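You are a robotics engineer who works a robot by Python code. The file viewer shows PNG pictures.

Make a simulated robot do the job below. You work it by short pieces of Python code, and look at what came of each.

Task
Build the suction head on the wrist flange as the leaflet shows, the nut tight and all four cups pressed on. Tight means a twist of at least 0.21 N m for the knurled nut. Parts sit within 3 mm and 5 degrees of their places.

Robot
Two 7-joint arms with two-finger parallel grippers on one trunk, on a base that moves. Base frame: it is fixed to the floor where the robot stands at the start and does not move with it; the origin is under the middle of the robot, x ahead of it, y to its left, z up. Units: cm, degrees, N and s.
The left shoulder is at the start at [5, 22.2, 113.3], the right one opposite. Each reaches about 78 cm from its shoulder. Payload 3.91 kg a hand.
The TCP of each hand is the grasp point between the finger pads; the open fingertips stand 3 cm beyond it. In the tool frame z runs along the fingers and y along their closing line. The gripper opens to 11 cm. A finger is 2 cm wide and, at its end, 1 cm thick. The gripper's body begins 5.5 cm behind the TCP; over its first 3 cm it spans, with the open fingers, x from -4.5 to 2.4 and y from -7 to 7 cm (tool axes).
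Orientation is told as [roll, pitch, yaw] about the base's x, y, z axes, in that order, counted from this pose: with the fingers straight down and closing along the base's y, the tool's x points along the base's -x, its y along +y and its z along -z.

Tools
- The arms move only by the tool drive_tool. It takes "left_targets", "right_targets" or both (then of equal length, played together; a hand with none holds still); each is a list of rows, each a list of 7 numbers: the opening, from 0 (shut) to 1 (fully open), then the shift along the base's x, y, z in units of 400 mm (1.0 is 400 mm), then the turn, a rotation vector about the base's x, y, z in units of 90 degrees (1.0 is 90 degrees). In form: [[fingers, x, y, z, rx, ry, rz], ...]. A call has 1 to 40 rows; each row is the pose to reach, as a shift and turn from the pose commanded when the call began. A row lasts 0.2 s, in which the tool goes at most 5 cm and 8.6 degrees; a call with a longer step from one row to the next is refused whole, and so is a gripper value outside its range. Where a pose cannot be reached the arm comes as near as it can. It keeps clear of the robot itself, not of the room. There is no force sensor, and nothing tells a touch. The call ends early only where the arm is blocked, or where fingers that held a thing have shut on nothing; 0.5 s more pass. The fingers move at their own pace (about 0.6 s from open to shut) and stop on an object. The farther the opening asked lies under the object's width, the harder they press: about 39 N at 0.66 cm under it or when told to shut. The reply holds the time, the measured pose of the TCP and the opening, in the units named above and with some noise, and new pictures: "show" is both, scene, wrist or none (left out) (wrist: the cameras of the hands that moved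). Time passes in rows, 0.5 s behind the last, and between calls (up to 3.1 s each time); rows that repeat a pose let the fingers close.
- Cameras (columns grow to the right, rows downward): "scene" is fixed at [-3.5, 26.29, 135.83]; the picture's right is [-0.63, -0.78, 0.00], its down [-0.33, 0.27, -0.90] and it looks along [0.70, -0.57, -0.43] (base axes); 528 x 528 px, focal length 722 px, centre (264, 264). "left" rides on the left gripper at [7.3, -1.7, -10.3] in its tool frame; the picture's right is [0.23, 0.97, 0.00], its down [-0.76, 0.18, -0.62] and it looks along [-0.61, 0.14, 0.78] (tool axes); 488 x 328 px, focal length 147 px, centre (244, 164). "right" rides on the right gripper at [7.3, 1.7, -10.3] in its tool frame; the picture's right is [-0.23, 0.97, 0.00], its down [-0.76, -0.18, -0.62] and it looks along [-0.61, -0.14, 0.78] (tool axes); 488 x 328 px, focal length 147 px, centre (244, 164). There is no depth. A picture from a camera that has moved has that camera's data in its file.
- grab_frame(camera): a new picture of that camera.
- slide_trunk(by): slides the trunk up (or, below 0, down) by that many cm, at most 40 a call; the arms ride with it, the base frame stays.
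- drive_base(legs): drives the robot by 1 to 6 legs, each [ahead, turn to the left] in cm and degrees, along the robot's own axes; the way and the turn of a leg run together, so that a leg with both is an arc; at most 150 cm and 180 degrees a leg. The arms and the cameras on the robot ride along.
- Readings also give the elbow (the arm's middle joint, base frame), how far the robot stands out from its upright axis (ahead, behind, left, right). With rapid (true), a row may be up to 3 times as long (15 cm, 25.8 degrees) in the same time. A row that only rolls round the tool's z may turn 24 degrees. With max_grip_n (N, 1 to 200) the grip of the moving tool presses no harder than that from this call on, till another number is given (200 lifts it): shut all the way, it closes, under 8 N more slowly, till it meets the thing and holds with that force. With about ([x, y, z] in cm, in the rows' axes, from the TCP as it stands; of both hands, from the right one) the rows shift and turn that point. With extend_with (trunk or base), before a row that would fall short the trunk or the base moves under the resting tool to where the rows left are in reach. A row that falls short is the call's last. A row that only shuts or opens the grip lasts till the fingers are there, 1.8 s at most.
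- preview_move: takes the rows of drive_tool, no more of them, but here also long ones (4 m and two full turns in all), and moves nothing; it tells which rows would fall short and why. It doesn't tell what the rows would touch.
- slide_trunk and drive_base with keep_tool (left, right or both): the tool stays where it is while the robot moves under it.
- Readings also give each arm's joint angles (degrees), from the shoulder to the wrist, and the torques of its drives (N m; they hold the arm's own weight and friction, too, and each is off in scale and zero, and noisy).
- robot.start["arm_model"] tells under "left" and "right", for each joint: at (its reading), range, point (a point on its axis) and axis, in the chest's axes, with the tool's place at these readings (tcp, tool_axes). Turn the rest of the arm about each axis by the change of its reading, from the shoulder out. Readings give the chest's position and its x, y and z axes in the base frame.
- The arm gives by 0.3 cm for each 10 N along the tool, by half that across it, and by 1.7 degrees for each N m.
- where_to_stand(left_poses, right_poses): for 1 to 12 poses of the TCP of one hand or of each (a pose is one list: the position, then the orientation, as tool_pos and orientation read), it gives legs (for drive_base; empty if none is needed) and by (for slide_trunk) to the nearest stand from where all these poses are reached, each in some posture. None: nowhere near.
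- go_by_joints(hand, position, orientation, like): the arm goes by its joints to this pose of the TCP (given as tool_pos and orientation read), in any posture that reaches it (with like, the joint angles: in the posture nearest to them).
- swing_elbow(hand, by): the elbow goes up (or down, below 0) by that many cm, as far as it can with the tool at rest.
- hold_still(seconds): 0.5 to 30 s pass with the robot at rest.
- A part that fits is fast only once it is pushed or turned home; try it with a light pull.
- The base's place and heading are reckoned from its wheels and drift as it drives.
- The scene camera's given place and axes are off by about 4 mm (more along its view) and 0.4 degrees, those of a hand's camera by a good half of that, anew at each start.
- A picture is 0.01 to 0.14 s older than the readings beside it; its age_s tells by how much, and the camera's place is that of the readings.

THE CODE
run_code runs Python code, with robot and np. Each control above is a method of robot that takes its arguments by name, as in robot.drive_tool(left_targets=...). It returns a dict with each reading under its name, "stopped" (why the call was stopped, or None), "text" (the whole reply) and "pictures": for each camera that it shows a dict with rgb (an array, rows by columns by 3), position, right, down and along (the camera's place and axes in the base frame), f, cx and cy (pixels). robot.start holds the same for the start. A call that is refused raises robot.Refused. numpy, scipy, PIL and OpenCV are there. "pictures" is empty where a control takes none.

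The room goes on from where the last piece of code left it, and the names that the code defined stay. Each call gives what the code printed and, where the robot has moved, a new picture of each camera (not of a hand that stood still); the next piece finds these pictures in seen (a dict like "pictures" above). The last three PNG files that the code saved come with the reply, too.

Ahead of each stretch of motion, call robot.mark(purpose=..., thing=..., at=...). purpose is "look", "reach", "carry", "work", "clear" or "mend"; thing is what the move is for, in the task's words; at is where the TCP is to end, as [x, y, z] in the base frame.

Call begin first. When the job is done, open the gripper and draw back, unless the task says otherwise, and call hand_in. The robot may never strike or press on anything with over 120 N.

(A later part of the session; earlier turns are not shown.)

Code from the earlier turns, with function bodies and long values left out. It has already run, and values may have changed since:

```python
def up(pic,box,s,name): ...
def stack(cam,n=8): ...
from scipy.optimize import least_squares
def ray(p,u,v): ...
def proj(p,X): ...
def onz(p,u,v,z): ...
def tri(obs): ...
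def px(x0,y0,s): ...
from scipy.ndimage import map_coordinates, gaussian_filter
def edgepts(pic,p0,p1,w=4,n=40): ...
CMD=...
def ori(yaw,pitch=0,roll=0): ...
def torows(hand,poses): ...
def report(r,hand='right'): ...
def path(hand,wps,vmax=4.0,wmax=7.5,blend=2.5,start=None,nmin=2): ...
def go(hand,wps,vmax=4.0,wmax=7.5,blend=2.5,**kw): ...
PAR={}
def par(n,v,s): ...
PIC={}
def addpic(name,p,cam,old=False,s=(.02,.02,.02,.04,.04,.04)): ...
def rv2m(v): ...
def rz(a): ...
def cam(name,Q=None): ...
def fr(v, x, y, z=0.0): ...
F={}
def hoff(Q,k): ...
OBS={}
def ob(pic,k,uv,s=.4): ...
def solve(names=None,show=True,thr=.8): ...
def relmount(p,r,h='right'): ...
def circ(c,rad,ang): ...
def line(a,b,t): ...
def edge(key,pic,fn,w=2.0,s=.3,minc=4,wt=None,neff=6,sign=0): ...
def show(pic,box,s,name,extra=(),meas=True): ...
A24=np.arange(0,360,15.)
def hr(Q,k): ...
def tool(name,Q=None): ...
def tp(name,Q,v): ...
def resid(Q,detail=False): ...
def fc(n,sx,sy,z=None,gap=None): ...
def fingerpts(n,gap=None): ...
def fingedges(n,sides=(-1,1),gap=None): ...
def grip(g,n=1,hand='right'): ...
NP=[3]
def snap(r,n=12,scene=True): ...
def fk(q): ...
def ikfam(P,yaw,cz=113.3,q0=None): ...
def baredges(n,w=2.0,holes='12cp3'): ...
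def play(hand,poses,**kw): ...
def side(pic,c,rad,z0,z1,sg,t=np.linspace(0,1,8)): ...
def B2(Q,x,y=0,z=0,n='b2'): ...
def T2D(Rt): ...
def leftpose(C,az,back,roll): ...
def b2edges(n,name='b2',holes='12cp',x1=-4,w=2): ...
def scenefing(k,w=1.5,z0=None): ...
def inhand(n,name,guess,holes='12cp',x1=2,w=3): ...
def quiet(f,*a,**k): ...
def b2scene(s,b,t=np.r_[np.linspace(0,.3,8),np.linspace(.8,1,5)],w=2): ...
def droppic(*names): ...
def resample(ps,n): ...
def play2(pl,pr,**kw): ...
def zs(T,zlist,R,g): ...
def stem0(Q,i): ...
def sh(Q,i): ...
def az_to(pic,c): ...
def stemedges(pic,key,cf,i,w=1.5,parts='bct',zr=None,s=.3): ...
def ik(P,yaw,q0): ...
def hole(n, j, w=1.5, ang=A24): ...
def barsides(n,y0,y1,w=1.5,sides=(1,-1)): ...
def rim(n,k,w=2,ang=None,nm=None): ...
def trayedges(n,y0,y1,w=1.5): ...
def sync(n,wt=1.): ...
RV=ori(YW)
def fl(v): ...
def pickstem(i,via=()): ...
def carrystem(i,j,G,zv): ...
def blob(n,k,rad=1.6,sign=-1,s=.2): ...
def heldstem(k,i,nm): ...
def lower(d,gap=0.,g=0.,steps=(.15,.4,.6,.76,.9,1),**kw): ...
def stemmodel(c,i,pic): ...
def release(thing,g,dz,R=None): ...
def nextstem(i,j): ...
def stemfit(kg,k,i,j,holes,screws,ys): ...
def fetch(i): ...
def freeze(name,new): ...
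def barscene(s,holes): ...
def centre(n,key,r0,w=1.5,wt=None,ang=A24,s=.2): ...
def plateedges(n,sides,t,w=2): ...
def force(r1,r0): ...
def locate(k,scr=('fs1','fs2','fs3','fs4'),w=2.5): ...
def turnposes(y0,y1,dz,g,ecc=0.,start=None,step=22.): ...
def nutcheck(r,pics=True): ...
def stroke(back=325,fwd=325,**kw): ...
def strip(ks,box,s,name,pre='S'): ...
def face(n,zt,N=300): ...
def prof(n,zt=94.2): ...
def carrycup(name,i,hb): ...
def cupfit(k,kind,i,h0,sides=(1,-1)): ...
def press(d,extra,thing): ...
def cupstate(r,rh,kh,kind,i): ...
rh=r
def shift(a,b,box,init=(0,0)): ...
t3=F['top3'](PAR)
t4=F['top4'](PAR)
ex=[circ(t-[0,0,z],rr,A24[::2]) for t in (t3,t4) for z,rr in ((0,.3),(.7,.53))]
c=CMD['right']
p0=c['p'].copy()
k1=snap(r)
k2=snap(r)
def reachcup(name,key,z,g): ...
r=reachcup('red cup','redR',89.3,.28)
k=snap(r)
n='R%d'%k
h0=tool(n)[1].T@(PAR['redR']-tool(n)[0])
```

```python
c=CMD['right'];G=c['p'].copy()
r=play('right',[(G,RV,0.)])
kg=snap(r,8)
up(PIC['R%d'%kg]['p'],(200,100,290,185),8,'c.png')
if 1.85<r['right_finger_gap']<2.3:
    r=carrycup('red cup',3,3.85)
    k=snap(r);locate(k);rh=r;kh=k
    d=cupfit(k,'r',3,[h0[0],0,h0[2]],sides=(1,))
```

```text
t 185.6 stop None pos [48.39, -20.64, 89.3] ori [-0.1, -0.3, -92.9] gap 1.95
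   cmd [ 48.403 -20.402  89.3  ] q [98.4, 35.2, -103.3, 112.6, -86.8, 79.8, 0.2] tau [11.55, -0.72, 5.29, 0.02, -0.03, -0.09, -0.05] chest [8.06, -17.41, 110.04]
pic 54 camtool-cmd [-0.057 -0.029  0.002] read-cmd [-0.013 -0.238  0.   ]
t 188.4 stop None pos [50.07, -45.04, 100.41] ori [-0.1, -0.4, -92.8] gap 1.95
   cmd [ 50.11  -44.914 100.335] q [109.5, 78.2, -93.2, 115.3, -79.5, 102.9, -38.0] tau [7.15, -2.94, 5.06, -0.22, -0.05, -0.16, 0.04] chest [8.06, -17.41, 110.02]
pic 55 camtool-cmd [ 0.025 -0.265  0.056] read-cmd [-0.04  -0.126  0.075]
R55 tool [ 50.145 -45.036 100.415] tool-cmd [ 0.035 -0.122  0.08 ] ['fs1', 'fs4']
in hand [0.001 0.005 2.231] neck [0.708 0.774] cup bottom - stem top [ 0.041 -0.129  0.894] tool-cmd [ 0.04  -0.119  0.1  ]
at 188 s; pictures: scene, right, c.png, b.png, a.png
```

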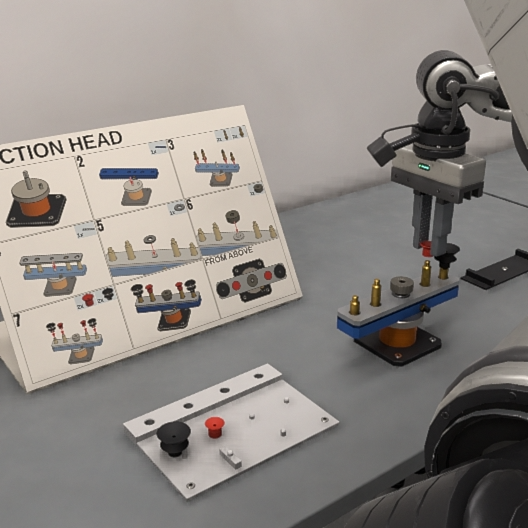

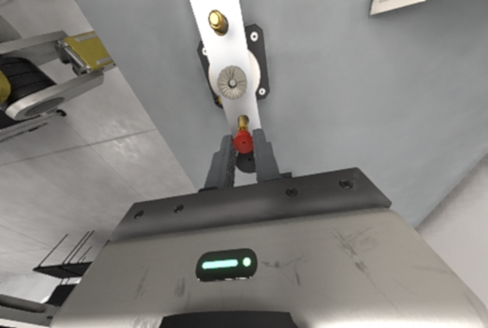

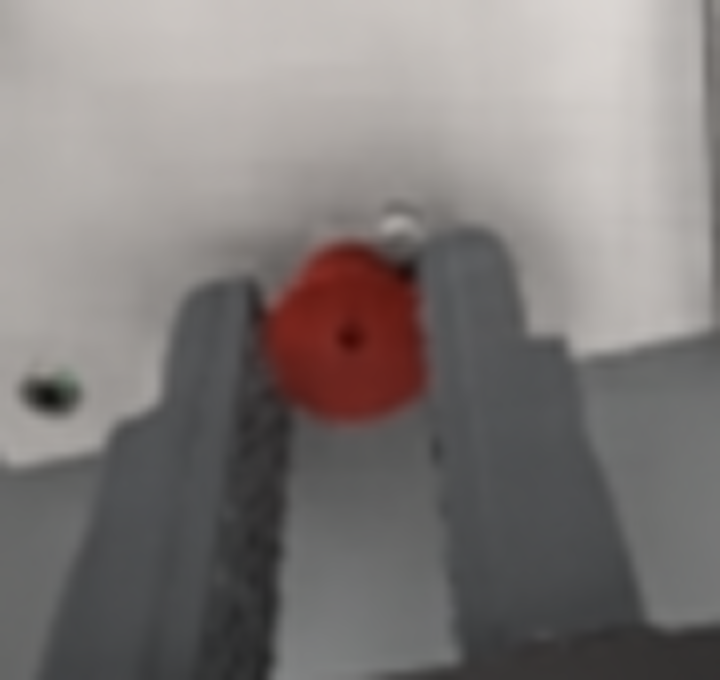

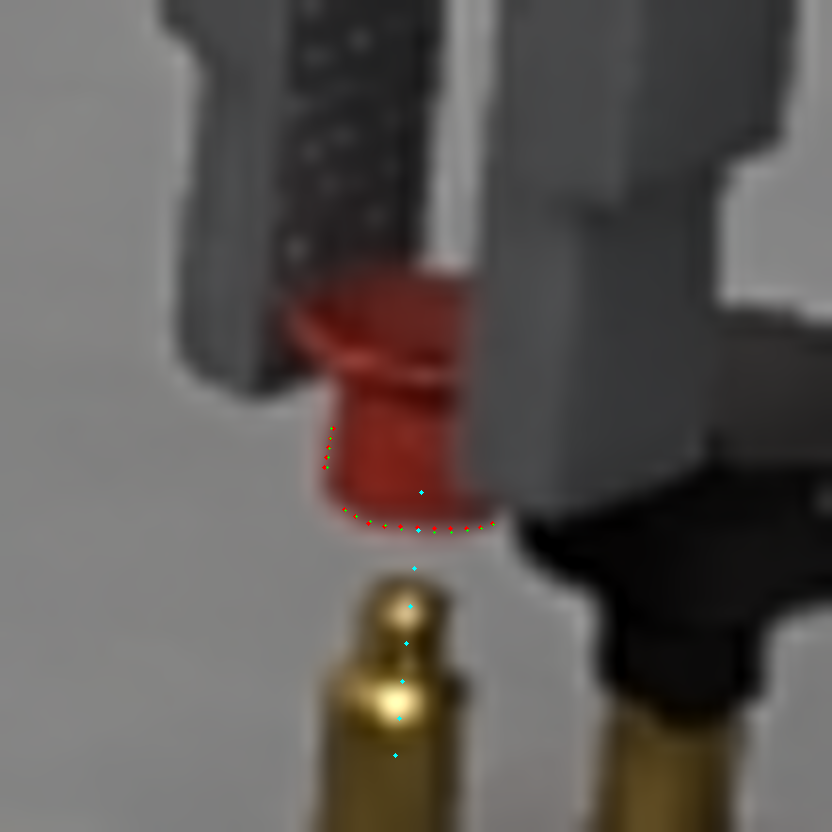

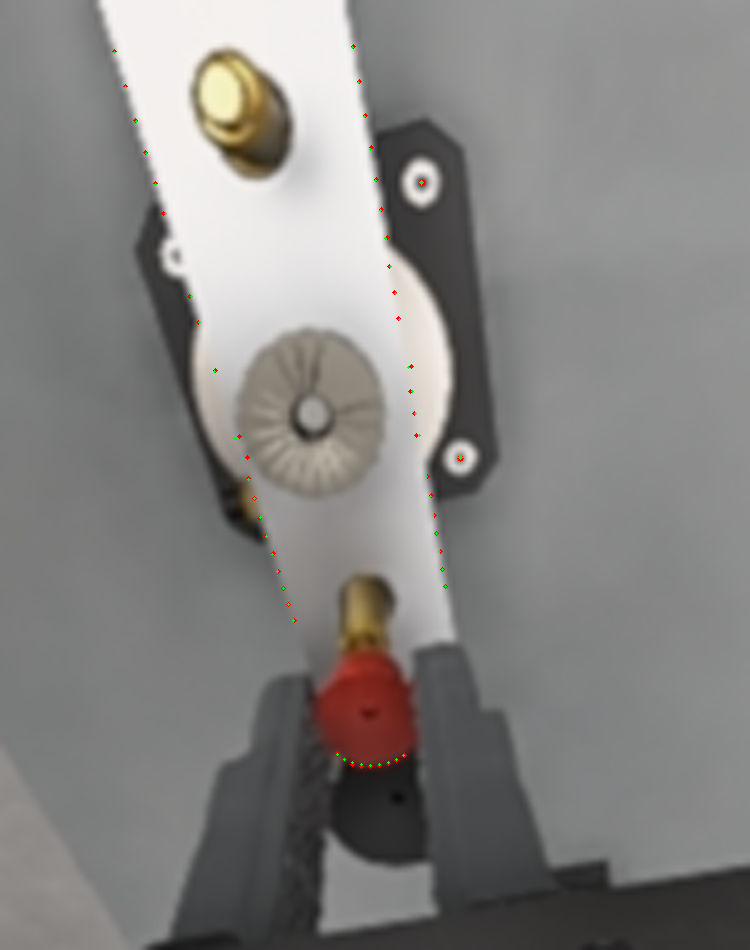

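```python
PAR['hc55']=np.array([.05,0,2.29])
r=press(np.array([.04,-.07,.84]),.5,'red cup');k=cupstate(r,rh,kh,'r',3);kp=k
print('cup shift px',shift('S55','S%d'%k,(419,249,428,257),(-1,10)))
```

```text
t 190.2 stop None pos [50.07, -44.99, 98.85] ori [-0.1, -0.5, -92.8] gap 1.95
   cmd [ 50.07  -44.844  98.145] q [107.4, 78.6, -93.8, 116.1, -81.1, 100.7, -37.9] tau [1.54, -2.89, 0.72, 1.09, -0.08, -1.32, 0.01] chest [8.0, -17.29, 110.1]
pic 56 camtool-cmd [-0.062 -0.068  0.788] read-cmd [ 0.    -0.146  0.705]
F [-3.306 -3.867 18.854]
tool-cmd [-0.022 -0.074  0.792] cup bottom - stem top (if no slip) [-0.063  0.028 -0.664]
cup shift px [-0.982 10.481]
at 190 s; pictures: scene, right, b.png, a.png
```

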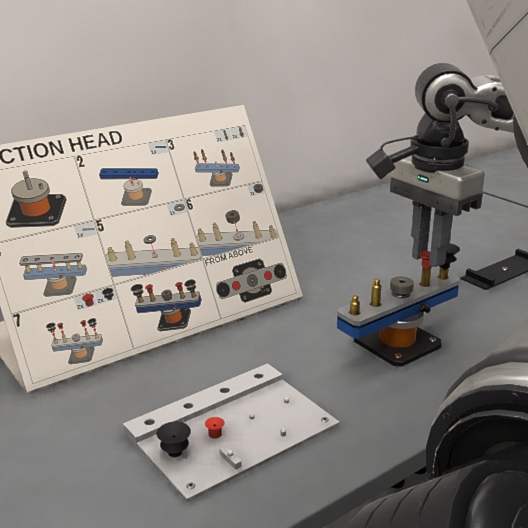

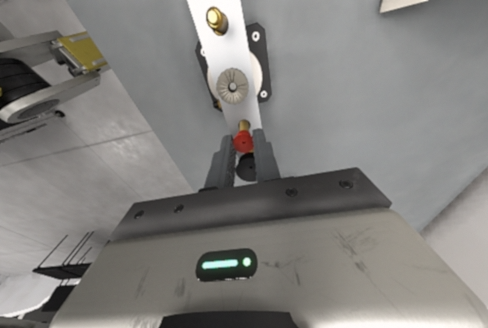

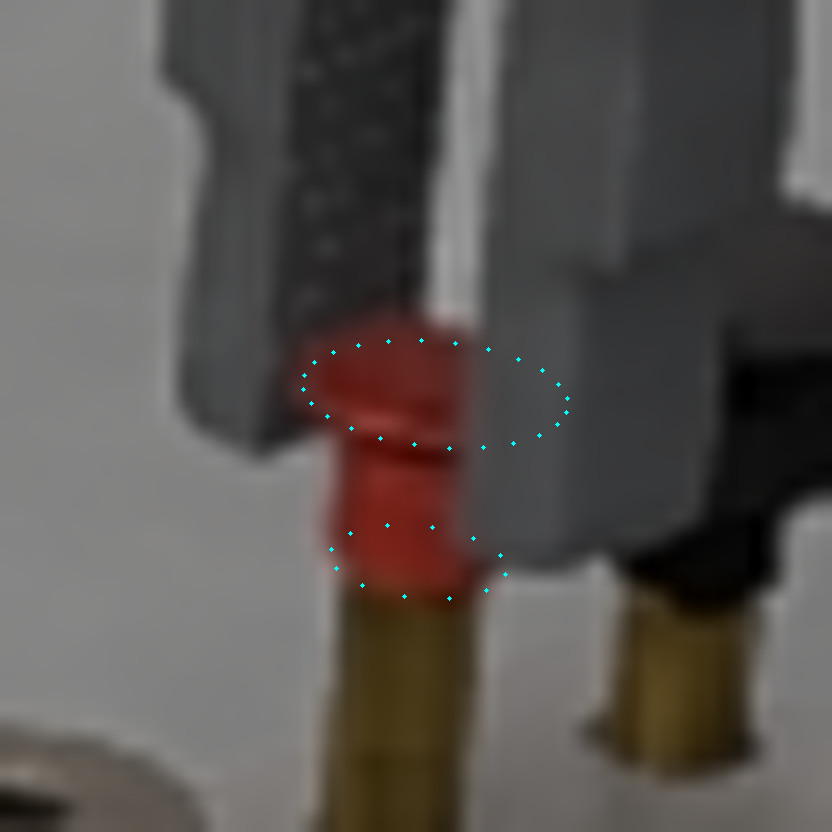

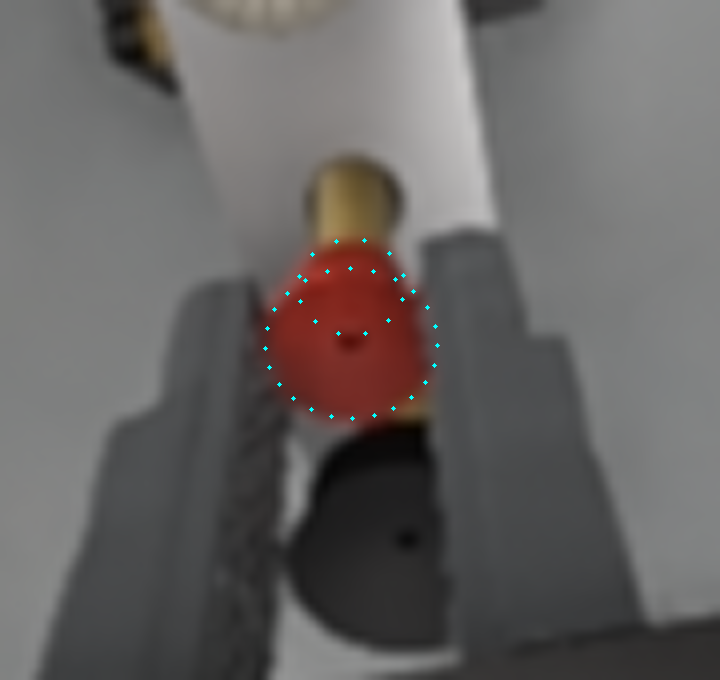

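```python
def pull(thing,dz,kp,box):
    p0=CMD['right']['p'].copy()
    robot.mark(purpose='work',thing=thing+' (light pull to check)',at=fl(p0+[0,0,dz-.14]))
    r=play('right',[(p0+[0,0,dz*s],RV,0.) for s in (.35,.75,1)])
    k2=snap(r);Fz=force(r,rh);s_=shift('S%d'%kp,'S%d'%k2,box);print('F',Fz,'cup shift px',s_)
    return r,Fz[2]<-2.5 and abs(s_[1])<.3
r,ok=pull('red cup',.85,kp,(418,257,427,267))
if ok:
    CMD['right']['p']=CMD['right']['p']+[.02,-.07,.05]
    r=release('red cup',.28,2.4)
    r=reachcup('red cup','redL',89.3,.28)
    k=snap(r);n='R%d'%k
    for w in (3,1.3):
        rim(n,'blackL',w,np.arange(0,360,12.));rim(n,'redL',w,np.arange(100,261,10.));trayedges(n,9.5,4,w);blob(n,'tscrewL',1.6,s=.4);scenefing(k,w,1.2);quiet(solve,['n_'+n])
    h0=tool(n)[1].T@(PAR['redL']-tool(n)[0])
    print('cup in tool',h0,tool(n)[0]-PIC[n]['cmd']['p'])
    show(n,(150,0,350,200),5,'a.png',[fingerpts(n),PAR['redL']]);up(PIC['S%d'%k]['p'],(325,225,475,365),7,'c.png')
```

```text
t 191.0 stop None pos [50.08, -45.0, 98.85] ori [-0.3, -0.3, -92.7] gap 1.95
   cmd [ 50.07  -44.844  98.995] q [107.5, 78.7, -93.6, 116.3, -80.9, 101.0, -37.7] tau [6.94, -3.58, 5.2, -0.49, -0.01, -0.51, -0.08] chest [8.22, -17.44, 110.0]
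pic 57 camtool-cmd [-0.042 -0.071 -0.062] read-cmd [ 0.01  -0.156 -0.145]
F [-0.986 -1.292  0.429] cup shift px [-0.018 -0.011]
at 191 s; pictures: scene
```

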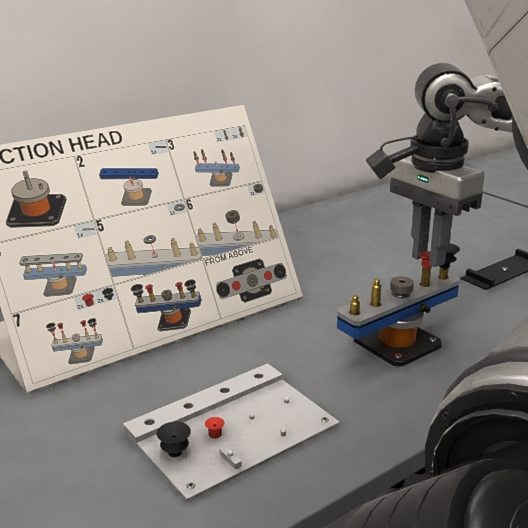

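```python
p0=CMD['right']['p'].copy()
r=play('right',[(p0+[0,0,.16],RV,0.)])
k2=snap(r);Fz=force(r,rh);s_=shift('S%d'%kp,'S%d'%k2,(418,257,427,267));print('F',Fz,'cup shift px',s_)
if Fz[2]<-2.5 and abs(s_[1])<.3:
    CMD['right']['p']=CMD['right']['p']+[.0,-.07,0]
    r=release('red cup',.28,2.3)
    r=reachcup('red cup','redL',89.3,.28)
    k=snap(r);n='R%d'%k
    for w in (3,1.3):
        rim(n,'blackL',w,np.arange(0,360,12.));rim(n,'redL',w,np.arange(100,261,10.));trayedges(n,9.5,4,w);blob(n,'tscrewL',1.6,s=.4);scenefing(k,w,1.2);quiet(solve,['n_'+n])
    h0=tool(n)[1].T@(PAR['redL']-tool(n)[0])
    print('cup in tool',h0,tool(n)[0]-PIC[n]['cmd']['p'])
    show(n,(150,0,350,200),5,'a.png',[fingerpts(n),PAR['redL']]);up(PIC['S%d'%k]['p'],(325,225,475,365),7,'c.png')
```

```text
t 191.4 stop None pos [50.09, -45.0, 98.85] ori [-0.4, -0.3, -92.7] gap 1.95
   cmd [ 50.07  -44.844  99.155] q [107.5, 78.6, -93.6, 116.2, -80.8, 101.0, -37.8] tau [9.14, -4.15, 6.89, -0.74, 0.03, -0.45, -0.02] chest [8.24, -17.45, 110.01]
pic 58 camtool-cmd [ 0.057 -0.067 -0.155] read-cmd [ 0.02  -0.156 -0.305]
F [-0.72  -1.281 -6.086] cup shift px [0.    0.006]
t 192.6 stop None pos [49.94, -44.81, 101.43] ori [-0.1, 0.1, -92.9] gap 3.02
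   cmd [ 50.07  -44.914 101.455] q [114.5, 77.8, -96.6, 115.0, -77.8, 103.4, -37.7] tau [7.24, -4.23, 4.99, -0.78, -0.01, -0.05, -0.01] chest [8.22, -17.41, 110.01]
t 195.9 stop None pos [49.87, -10.04, 89.26] ori [0.0, -0.1, -92.8] gap 3.02
   cmd [49.762 -9.845 89.3  ] q [97.3, 14.8, -102.0, 93.3, -83.4, 79.6, 1.0] tau [12.72, 0.34, 5.4, 0.11, -0.15, -0.19, 0.02] chest [8.23, -17.42, 110.02]
pic 59 camtool-cmd [ 0.067 -0.103  0.061] read-cmd [ 0.108 -0.195 -0.04 ]
cup in tool [ 0.154 -0.159  2.359] [ 0.148 -0.158  0.076]
at 196 s; pictures: scene, right, a.png, c.png
```

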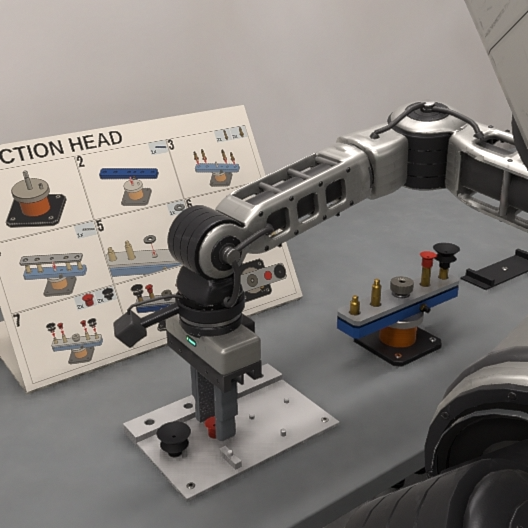

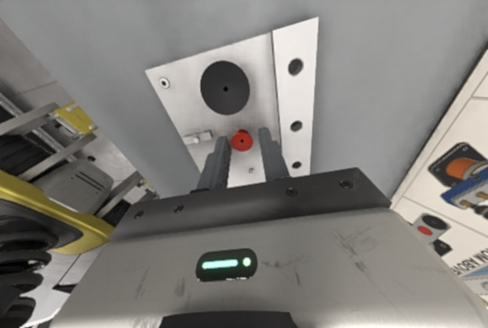

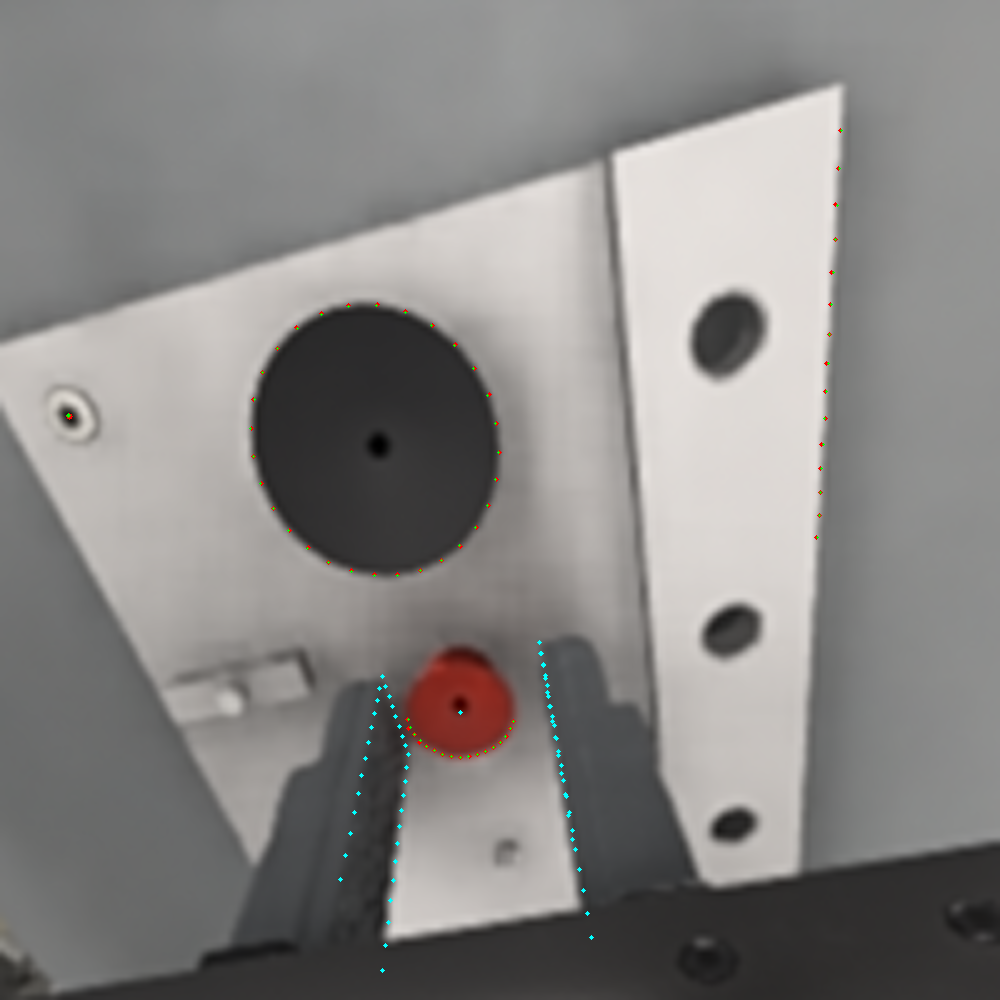

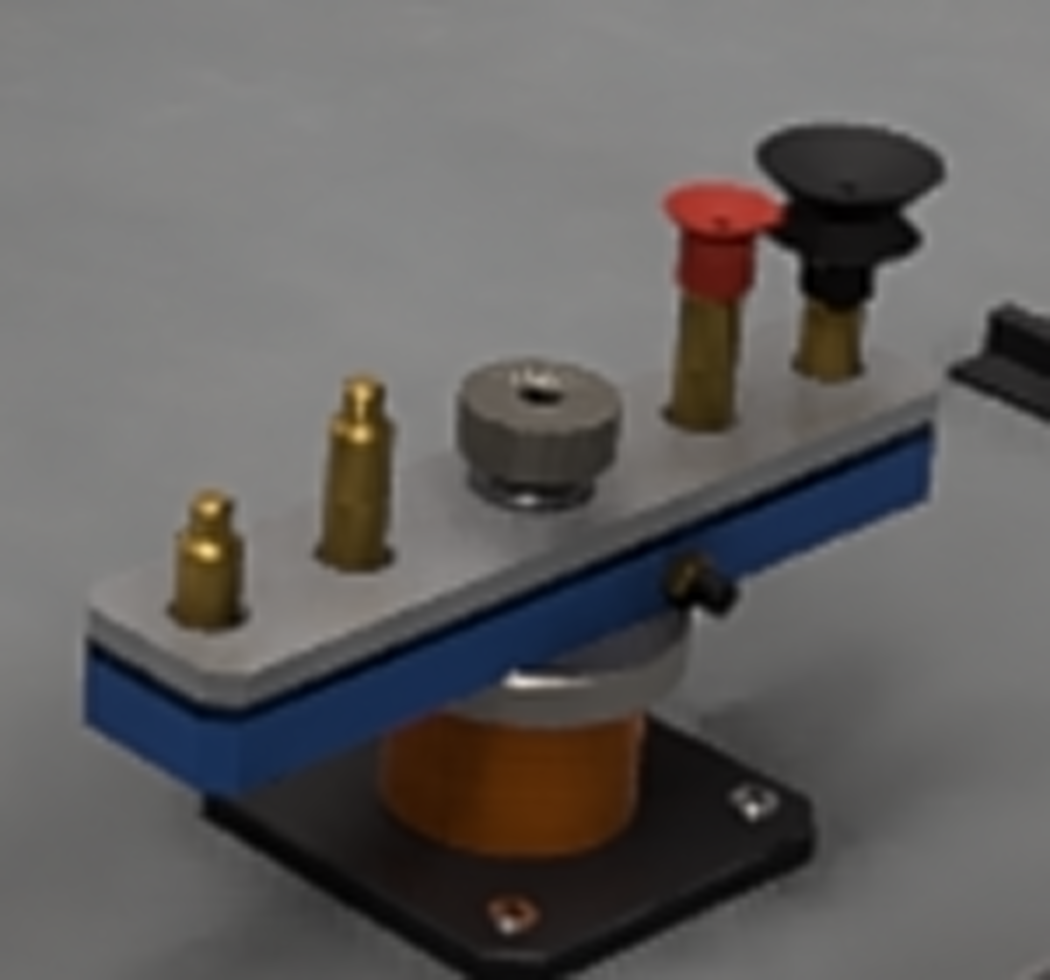

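```python
c=CMD['right'];G=c['p']+[-.14,.14,-.05]
r=play('right',[(G,RV,.245),(G,RV,0.)])
CMD['right']['p']=CMD['right']['p']+[.08,-.1,.04]
kg=snap(r,8)
up(PIC['R%d'%kg]['p'],(200,100,290,185),8,'c.png')
par('neck',[.71,.73],.015)
if 1.85<r['right_finger_gap']<2.3:
    r=carrycup('red cup',2,3.83)
    k=snap(r);locate(k);rh=r;kh=k
    d=cupfit(k,'r',2,[0.02,0,2.31],sides=(1,))
```

```text
t 196.6 stop None pos [49.76, -9.75, 89.35] ori [0.1, -0.1, -92.8] gap 2.0
   cmd [49.622 -9.705 89.25 ] q [97.2, 14.5, -102.1, 93.2, -83.6, 79.6, 1.3] tau [12.39, -0.99, 4.98, 0.27, 0.13, -0.28, -0.02] chest [8.22, -17.43, 110.02]
pic 60 camtool-cmd [0.015 0.034 0.081] read-cmd [0.058 0.055 0.06 ]
t 199.6 stop None pos [50.42, -35.68, 100.42] ori [0.0, -0.1, -92.7] gap 2.0
   cmd [ 50.539 -35.694 100.315] q [110.2, 63.0, -95.5, 116.1, -76.3, 97.2, -22.7] tau [8.82, -2.01, 4.86, -0.45, -0.12, -0.18, 0.02] chest [8.15, -17.32, 110.2]
pic 61 camtool-cmd [-0.066  0.067  0.063] read-cmd [-0.119  0.014  0.105]
R61 tool [ 50.45  -35.618 100.41 ] tool-cmd [-0.089  0.075  0.095] ['fs1']
in hand [0.059 0.    2.313] neck [0.709 0.733] cup bottom - stem top [-0.083  0.135  0.805] tool-cmd [-0.086  0.077  0.113]
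at 200 s; pictures: scene, right, c.png, b.png, a.png
```

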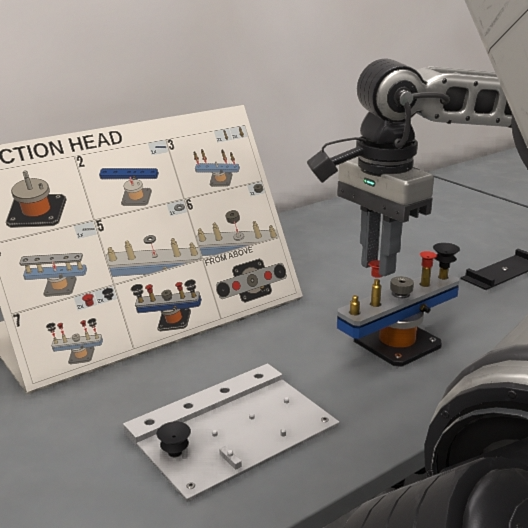

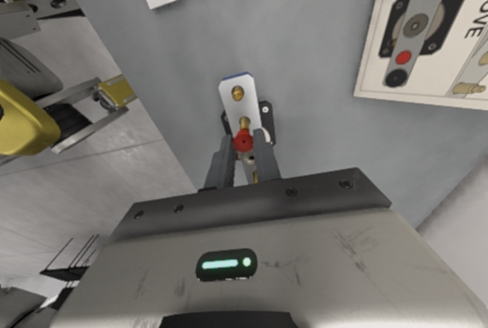

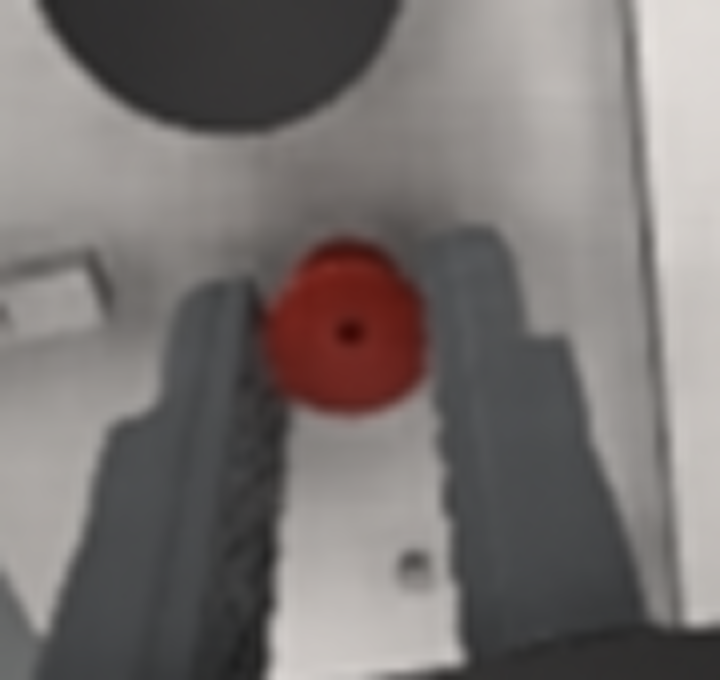

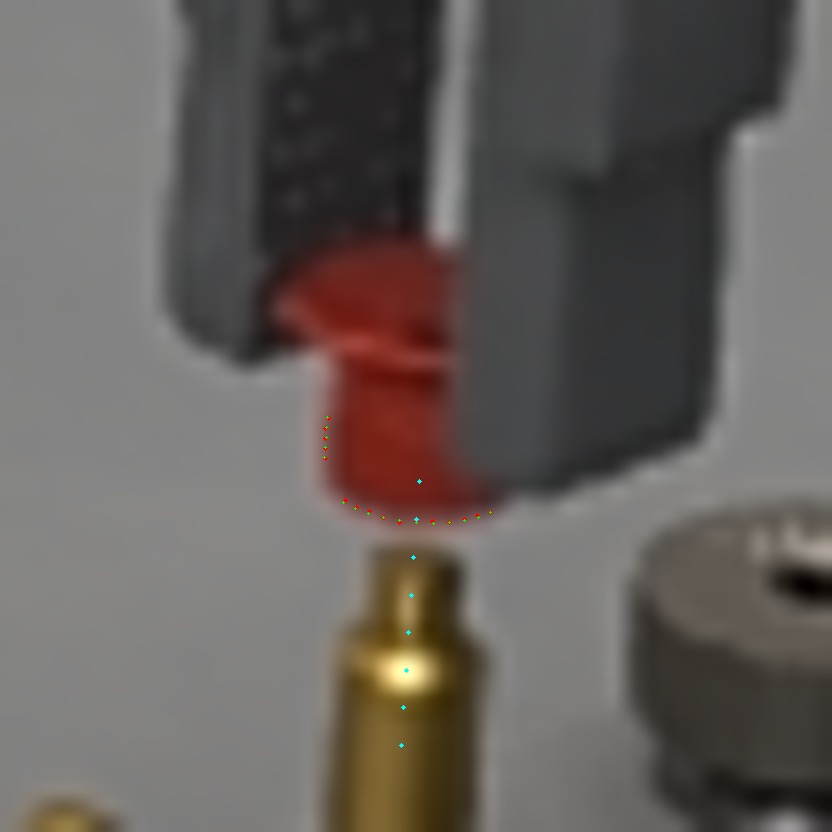

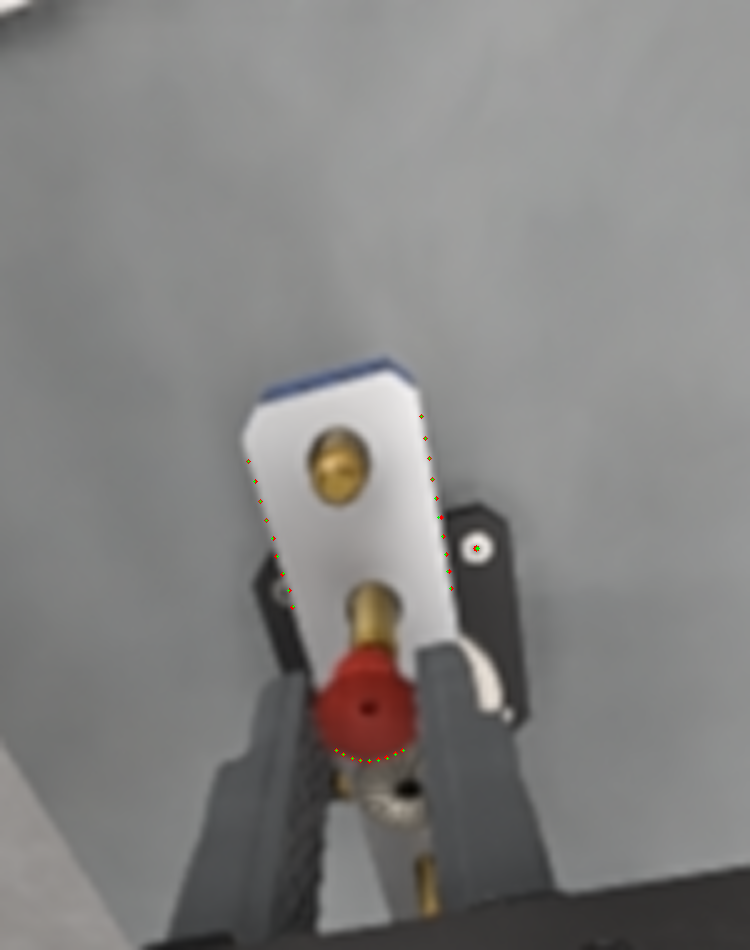

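```python
r=press(np.array([-.083,.125,.80]),.5,'red cup');k=cupstate(r,rh,kh,'r',2);kp=k
print('cup shift px',shift('S%d'%kh,'S%d'%k,(368,269,377,277),(-1,11)),proj(cam('S'),F['top2'](PAR))-proj(cam('S'),F['top2'](PAR)+[0,0,1]))
```

```text
t 201.3 stop None pos [50.4, -35.71, 98.99] ori [0.7, -0.1, -92.8] gap 2.0
   cmd [ 50.622 -35.819  98.165] q [108.4, 63.6, -96.1, 117.0, -78.6, 95.5, -22.7] tau [1.99, -2.59, -0.08, 1.16, 0.3, -1.04, 0.01] chest [8.05, -17.4, 110.15]
pic 62 camtool-cmd [-0.041 -0.042  0.963] read-cmd [-0.222  0.109  0.825]
F [-0.108 -4.264 20.091]
tool-cmd [-0.087  0.053  0.91 ] cup bottom - stem top (if no slip) [ 0.027 -0.018 -0.548]
cup shift px [-0.818  9.506] [-0.495  7.207]
at 201 s; pictures: scene, right, b.png, a.png
```

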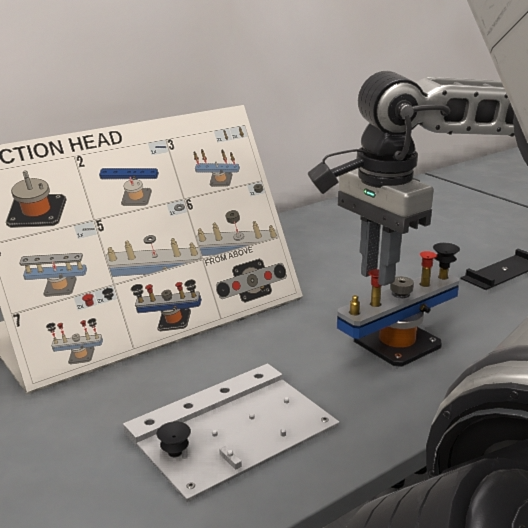

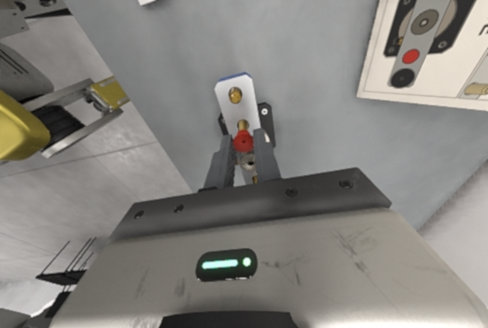

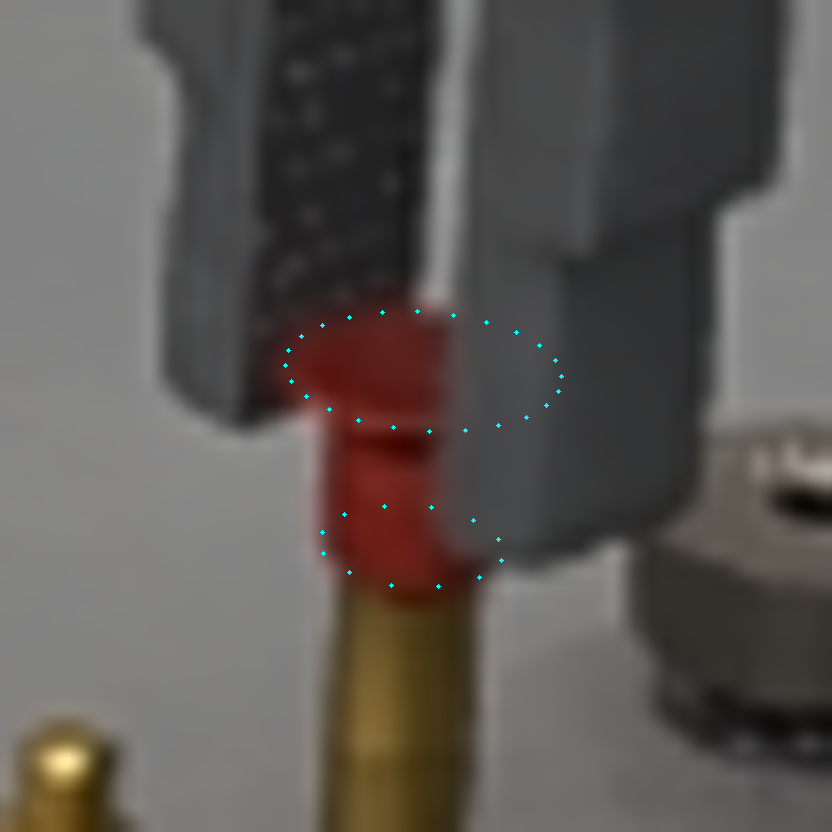

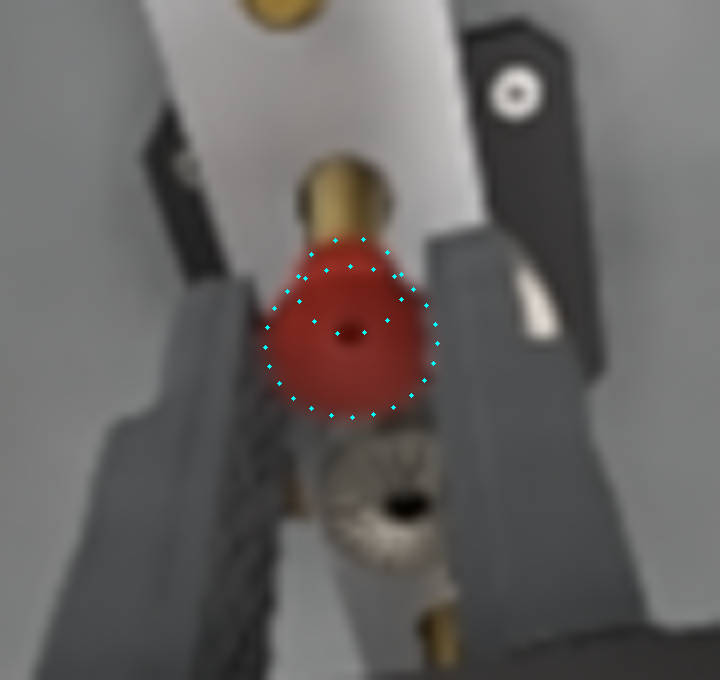

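```python
r,ok=pull('red cup',1.03,kp,(367,277,377,288));print(ok)
strip([kp,NP[0]],(352,255,402,310),9,'a.png')
```

```text
t 202.2 stop None pos [50.41, -35.7, 99.0] ori [0.6, -0.2, -92.8] gap 2.0
   cmd [ 50.622 -35.819  99.195] q [108.5, 63.6, -95.8, 117.2, -78.5, 95.7, -22.4] tau [8.79, -2.98, 5.41, 0.13, 0.89, -0.3, 0.0] chest [8.14, -17.36, 110.08]
pic 63 camtool-cmd [-0.03  -0.043 -0.063] read-cmd [-0.212  0.119 -0.195]
F [ 3.813 -2.438 -2.22 ] cup shift px [ 0.001 -0.08 ]
False
at 202 s; pictures: scene, a.png
```

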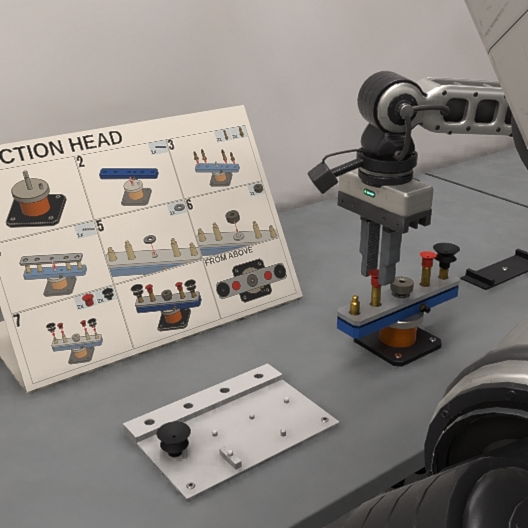

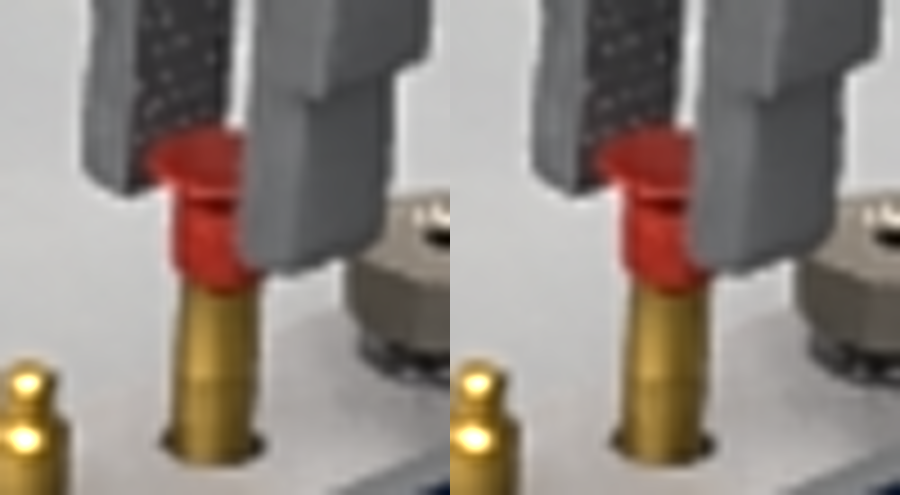

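```python
p0=CMD['right']['p'].copy();dl=np.array([-.05,.03,.13])
robot.mark(purpose='work',thing='red cup (light pull)',at=fl(p0+dl))
r=play('right',[(p0+dl*s,RV,0.) for s in (.55,1)])
k=snap(r);print(k,'F',force(r,rh),'shift',shift('S62','S%d'%k,(367,277,377,288)))
u,v=proj(cam('S'),F['top2'](PAR))
strip([61,62,63,k],(int(u)-20,int(v)-30,int(u)+20,int(v)+20),8,'a.png')
```

```text
t 202.7 stop None pos [50.41, -35.7, 99.0] ori [0.6, -0.2, -92.8] gap 2.0
   cmd [ 50.572 -35.789  99.325] q [108.4, 63.6, -95.9, 117.2, -78.5, 95.7, -22.4] tau [10.13, -3.27, 6.12, 0.08, 1.11, -0.01, 0.03] chest [8.13, -17.36, 110.1]
pic 64 camtool-cmd [ 0.019 -0.074 -0.193] read-cmd [-0.162  0.089 -0.325]
64 F [ 5.273 -1.719 -6.076] shift [ 0.021 -0.039]
at 203 s; pictures: scene, a.png
```

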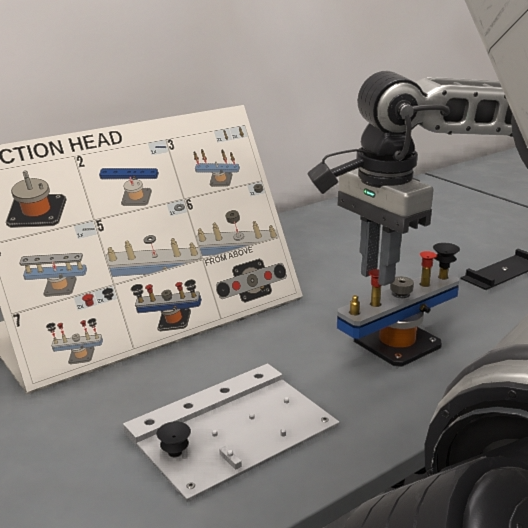

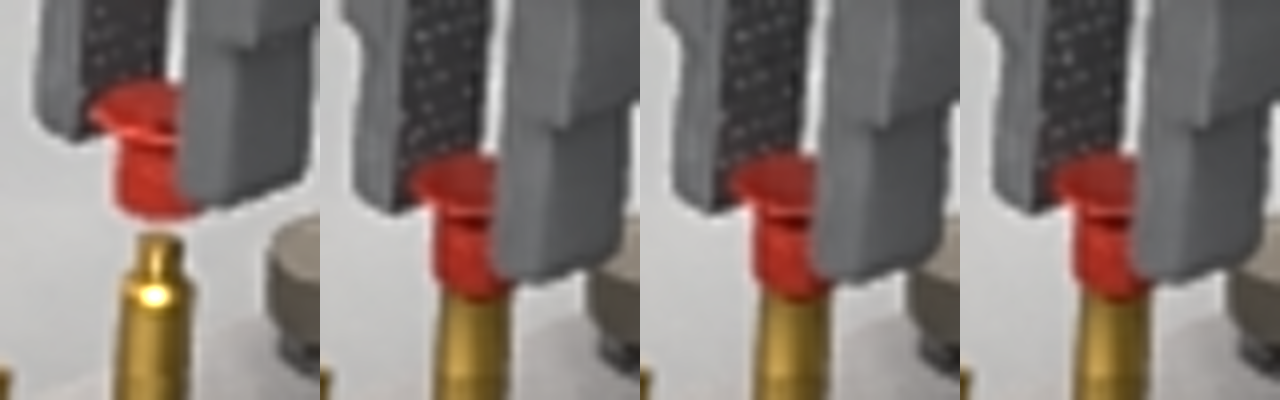

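```python
r=release('red cup',.28,2.3)
k=snap(r);print('shift after release',shift('S62','S%d'%k,(367,277,377,288)))
r=reachcup('black cup','blackL',89.45,.41)
k=snap(r);n='R%d'%k
for w in (2.5,1.2):
    rim(n,'blackL',w,np.arange(150,211,10.))
    try: scenefing(k,w)
    except Exception as e: print('sf',e)
    blob(n,'tscrewL')
    quiet(solve,['n_'+n])
print([x[1] for x in OBS if x[0] in (n,'S%d'%k)])
print(PAR['tray'],PAR['traydim'],PAR['blackL'])
h0=tool(n)[1].T@(PAR['blackL']-tool(n)[0]);print('h0',h0,'tool-cmd',tool(n)[0]-CMD['right']['p'])
u,v=proj(cam('S'),PAR['blackL'])
show('S%d'%k,(u-50,v-60,u+50,v+40),8,'b.png');show(n,(100,0,400,220),3,'a.png')
```

```text
t 203.9 stop None pos [50.38, -35.64, 101.56] ori [-0.1, -0.2, -92.8] gap 3.1
   cmd [ 50.572 -35.789 101.625] q [110.6, 62.5, -93.8, 115.3, -75.1, 99.3, -22.5] tau [9.18, -2.83, 5.01, -0.99, 0.01, -0.05, -0.03] chest [8.18, -17.27, 110.03]
pic 65 camtool-cmd [-0.12   0.02   0.035] read-cmd [-0.192  0.149 -0.065]
shift after release [0.09  0.333]
t 207.1 stop None pos [49.78, -4.72, 89.41] ori [0.0, -0.1, -92.9] gap 4.51
   cmd [49.98  -4.787 89.45 ] q [96.9, 4.5, -102.1, 82.2, -81.5, 79.7, 0.2] tau [13.6, 0.0, 5.47, -0.38, -0.04, -0.09, -0.01] chest [8.11, -17.4, 110.01]
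pic 66 camtool-cmd [-0.07   0.169 -0.028] read-cmd [-0.2    0.067 -0.04 ]
['tscrewL']
[ 49.873 -12.271  85.494  -2.651] [ 6.763 10.001  0.757  3.074  1.202  0.156] [49.98  -4.787 88.267]
h0 [-0.066  0.06   1.141] tool-cmd [-0.058  0.071 -0.043]
at 207 s; pictures: scene, right, b.png, a.png
```

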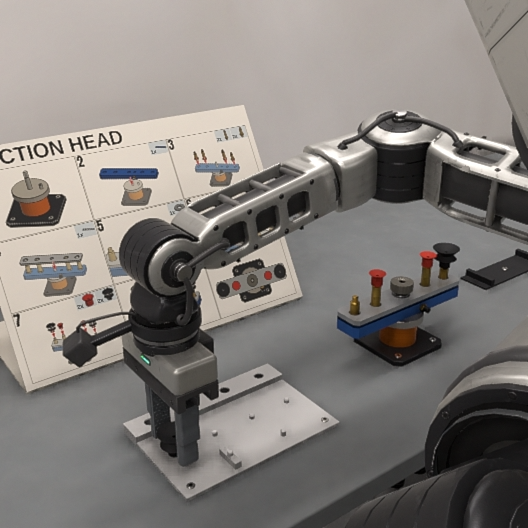

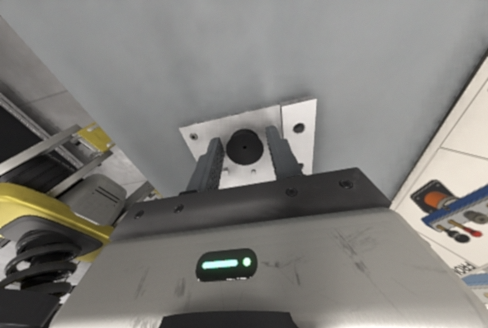

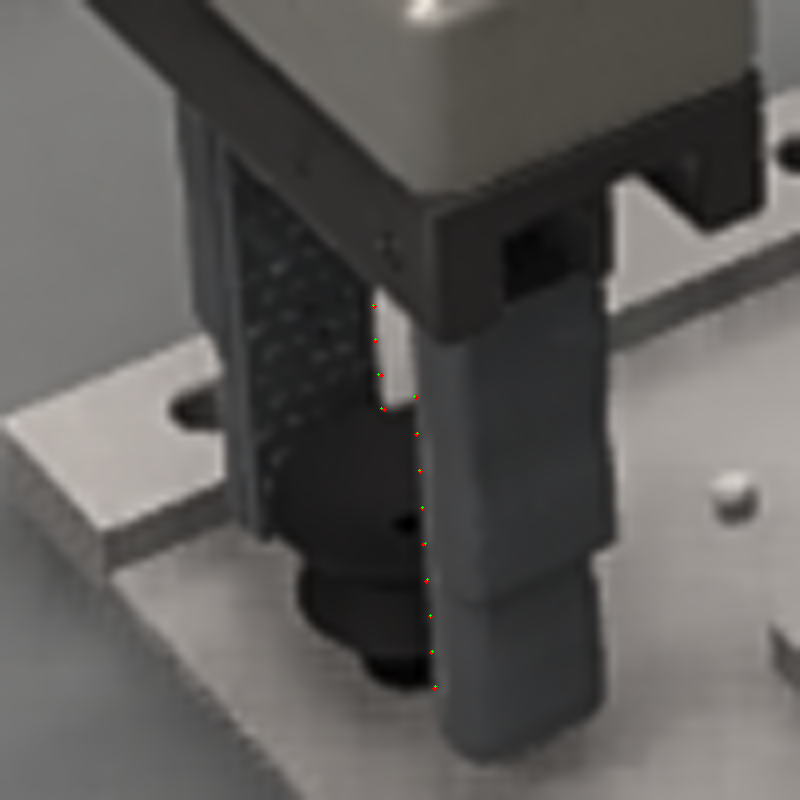

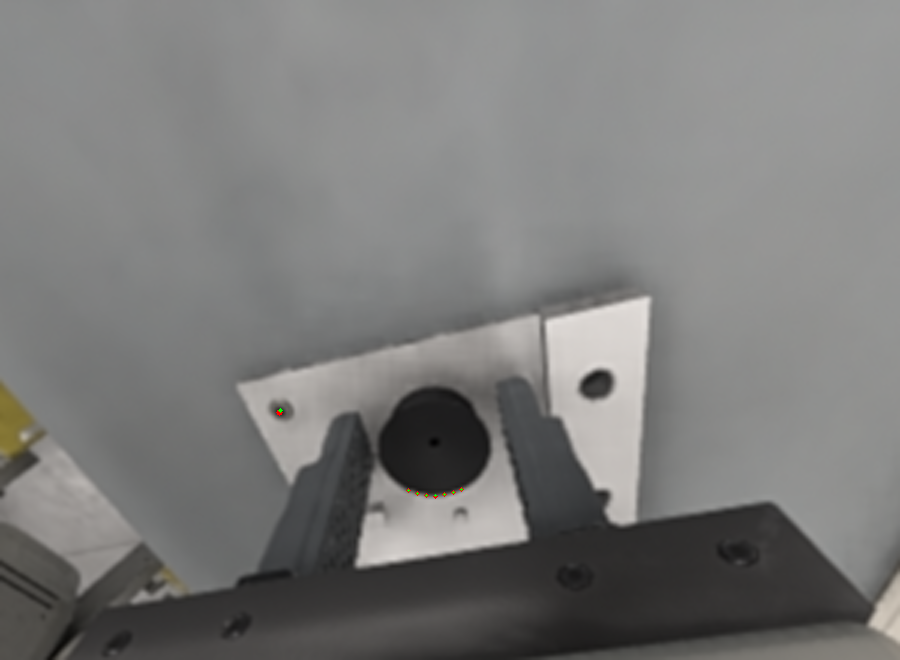

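```python
for w in (1.5,1.2):
    rim(n,'blackL',w,np.arange(110,251,10.));quiet(solve,['n_'+n])
h0=tool(n)[1].T@(PAR['blackL']-tool(n)[0]);e=PAR['blackL']-tool(n)[0];print('h0',h0,e)
P=CMD['right']['p']+np.r_[e[:2],0]
robot.mark(purpose='reach',thing='black cup',at=fl(P))
r=play('right',[(P,RV,.36),(P,RV,0.)])
k=snap(r);n='R%d'%k
for w in (2,1.2):
    rim(n,'blackL',w,np.arange(150,211,10.));blob(n,'tscrewL');quiet(solve,['n_'+n])
h0=tool(n)[1].T@(PAR['blackL']-tool(n)[0]);print('h0',h0,'tool-cmd',tool(n)[0]-CMD['right']['p'])
u,v=proj(cam('S'),PAR['blackL'])
show('S%d'%k,(u-50,v-60,u+50,v+40),8,'b.png');show(n,(170,80,320,200),6,'a.png')
```

```text
h0 [-0.065  0.061  1.148] [ 0.059 -0.071 -1.147]
t 207.6 stop None pos [49.88, -4.77, 89.44] ori [0.0, -0.1, -92.9] gap 3.41
   cmd [50.039 -4.858 89.45 ] q [96.9, 4.6, -102.1, 82.2, -81.5, 79.7, 0.0] tau [12.92, 0.63, 5.26, -0.47, -0.06, -0.11, -0.07] chest [8.11, -17.4, 110.01]
pic 67 camtool-cmd [-0.133  0.068  0.025] read-cmd [-0.159  0.088 -0.01 ]
h0 [-0.059 -0.009  1.12 ] tool-cmd [-0.048  0.131 -0.064]
at 208 s; pictures: scene, right, b.png, a.png
```

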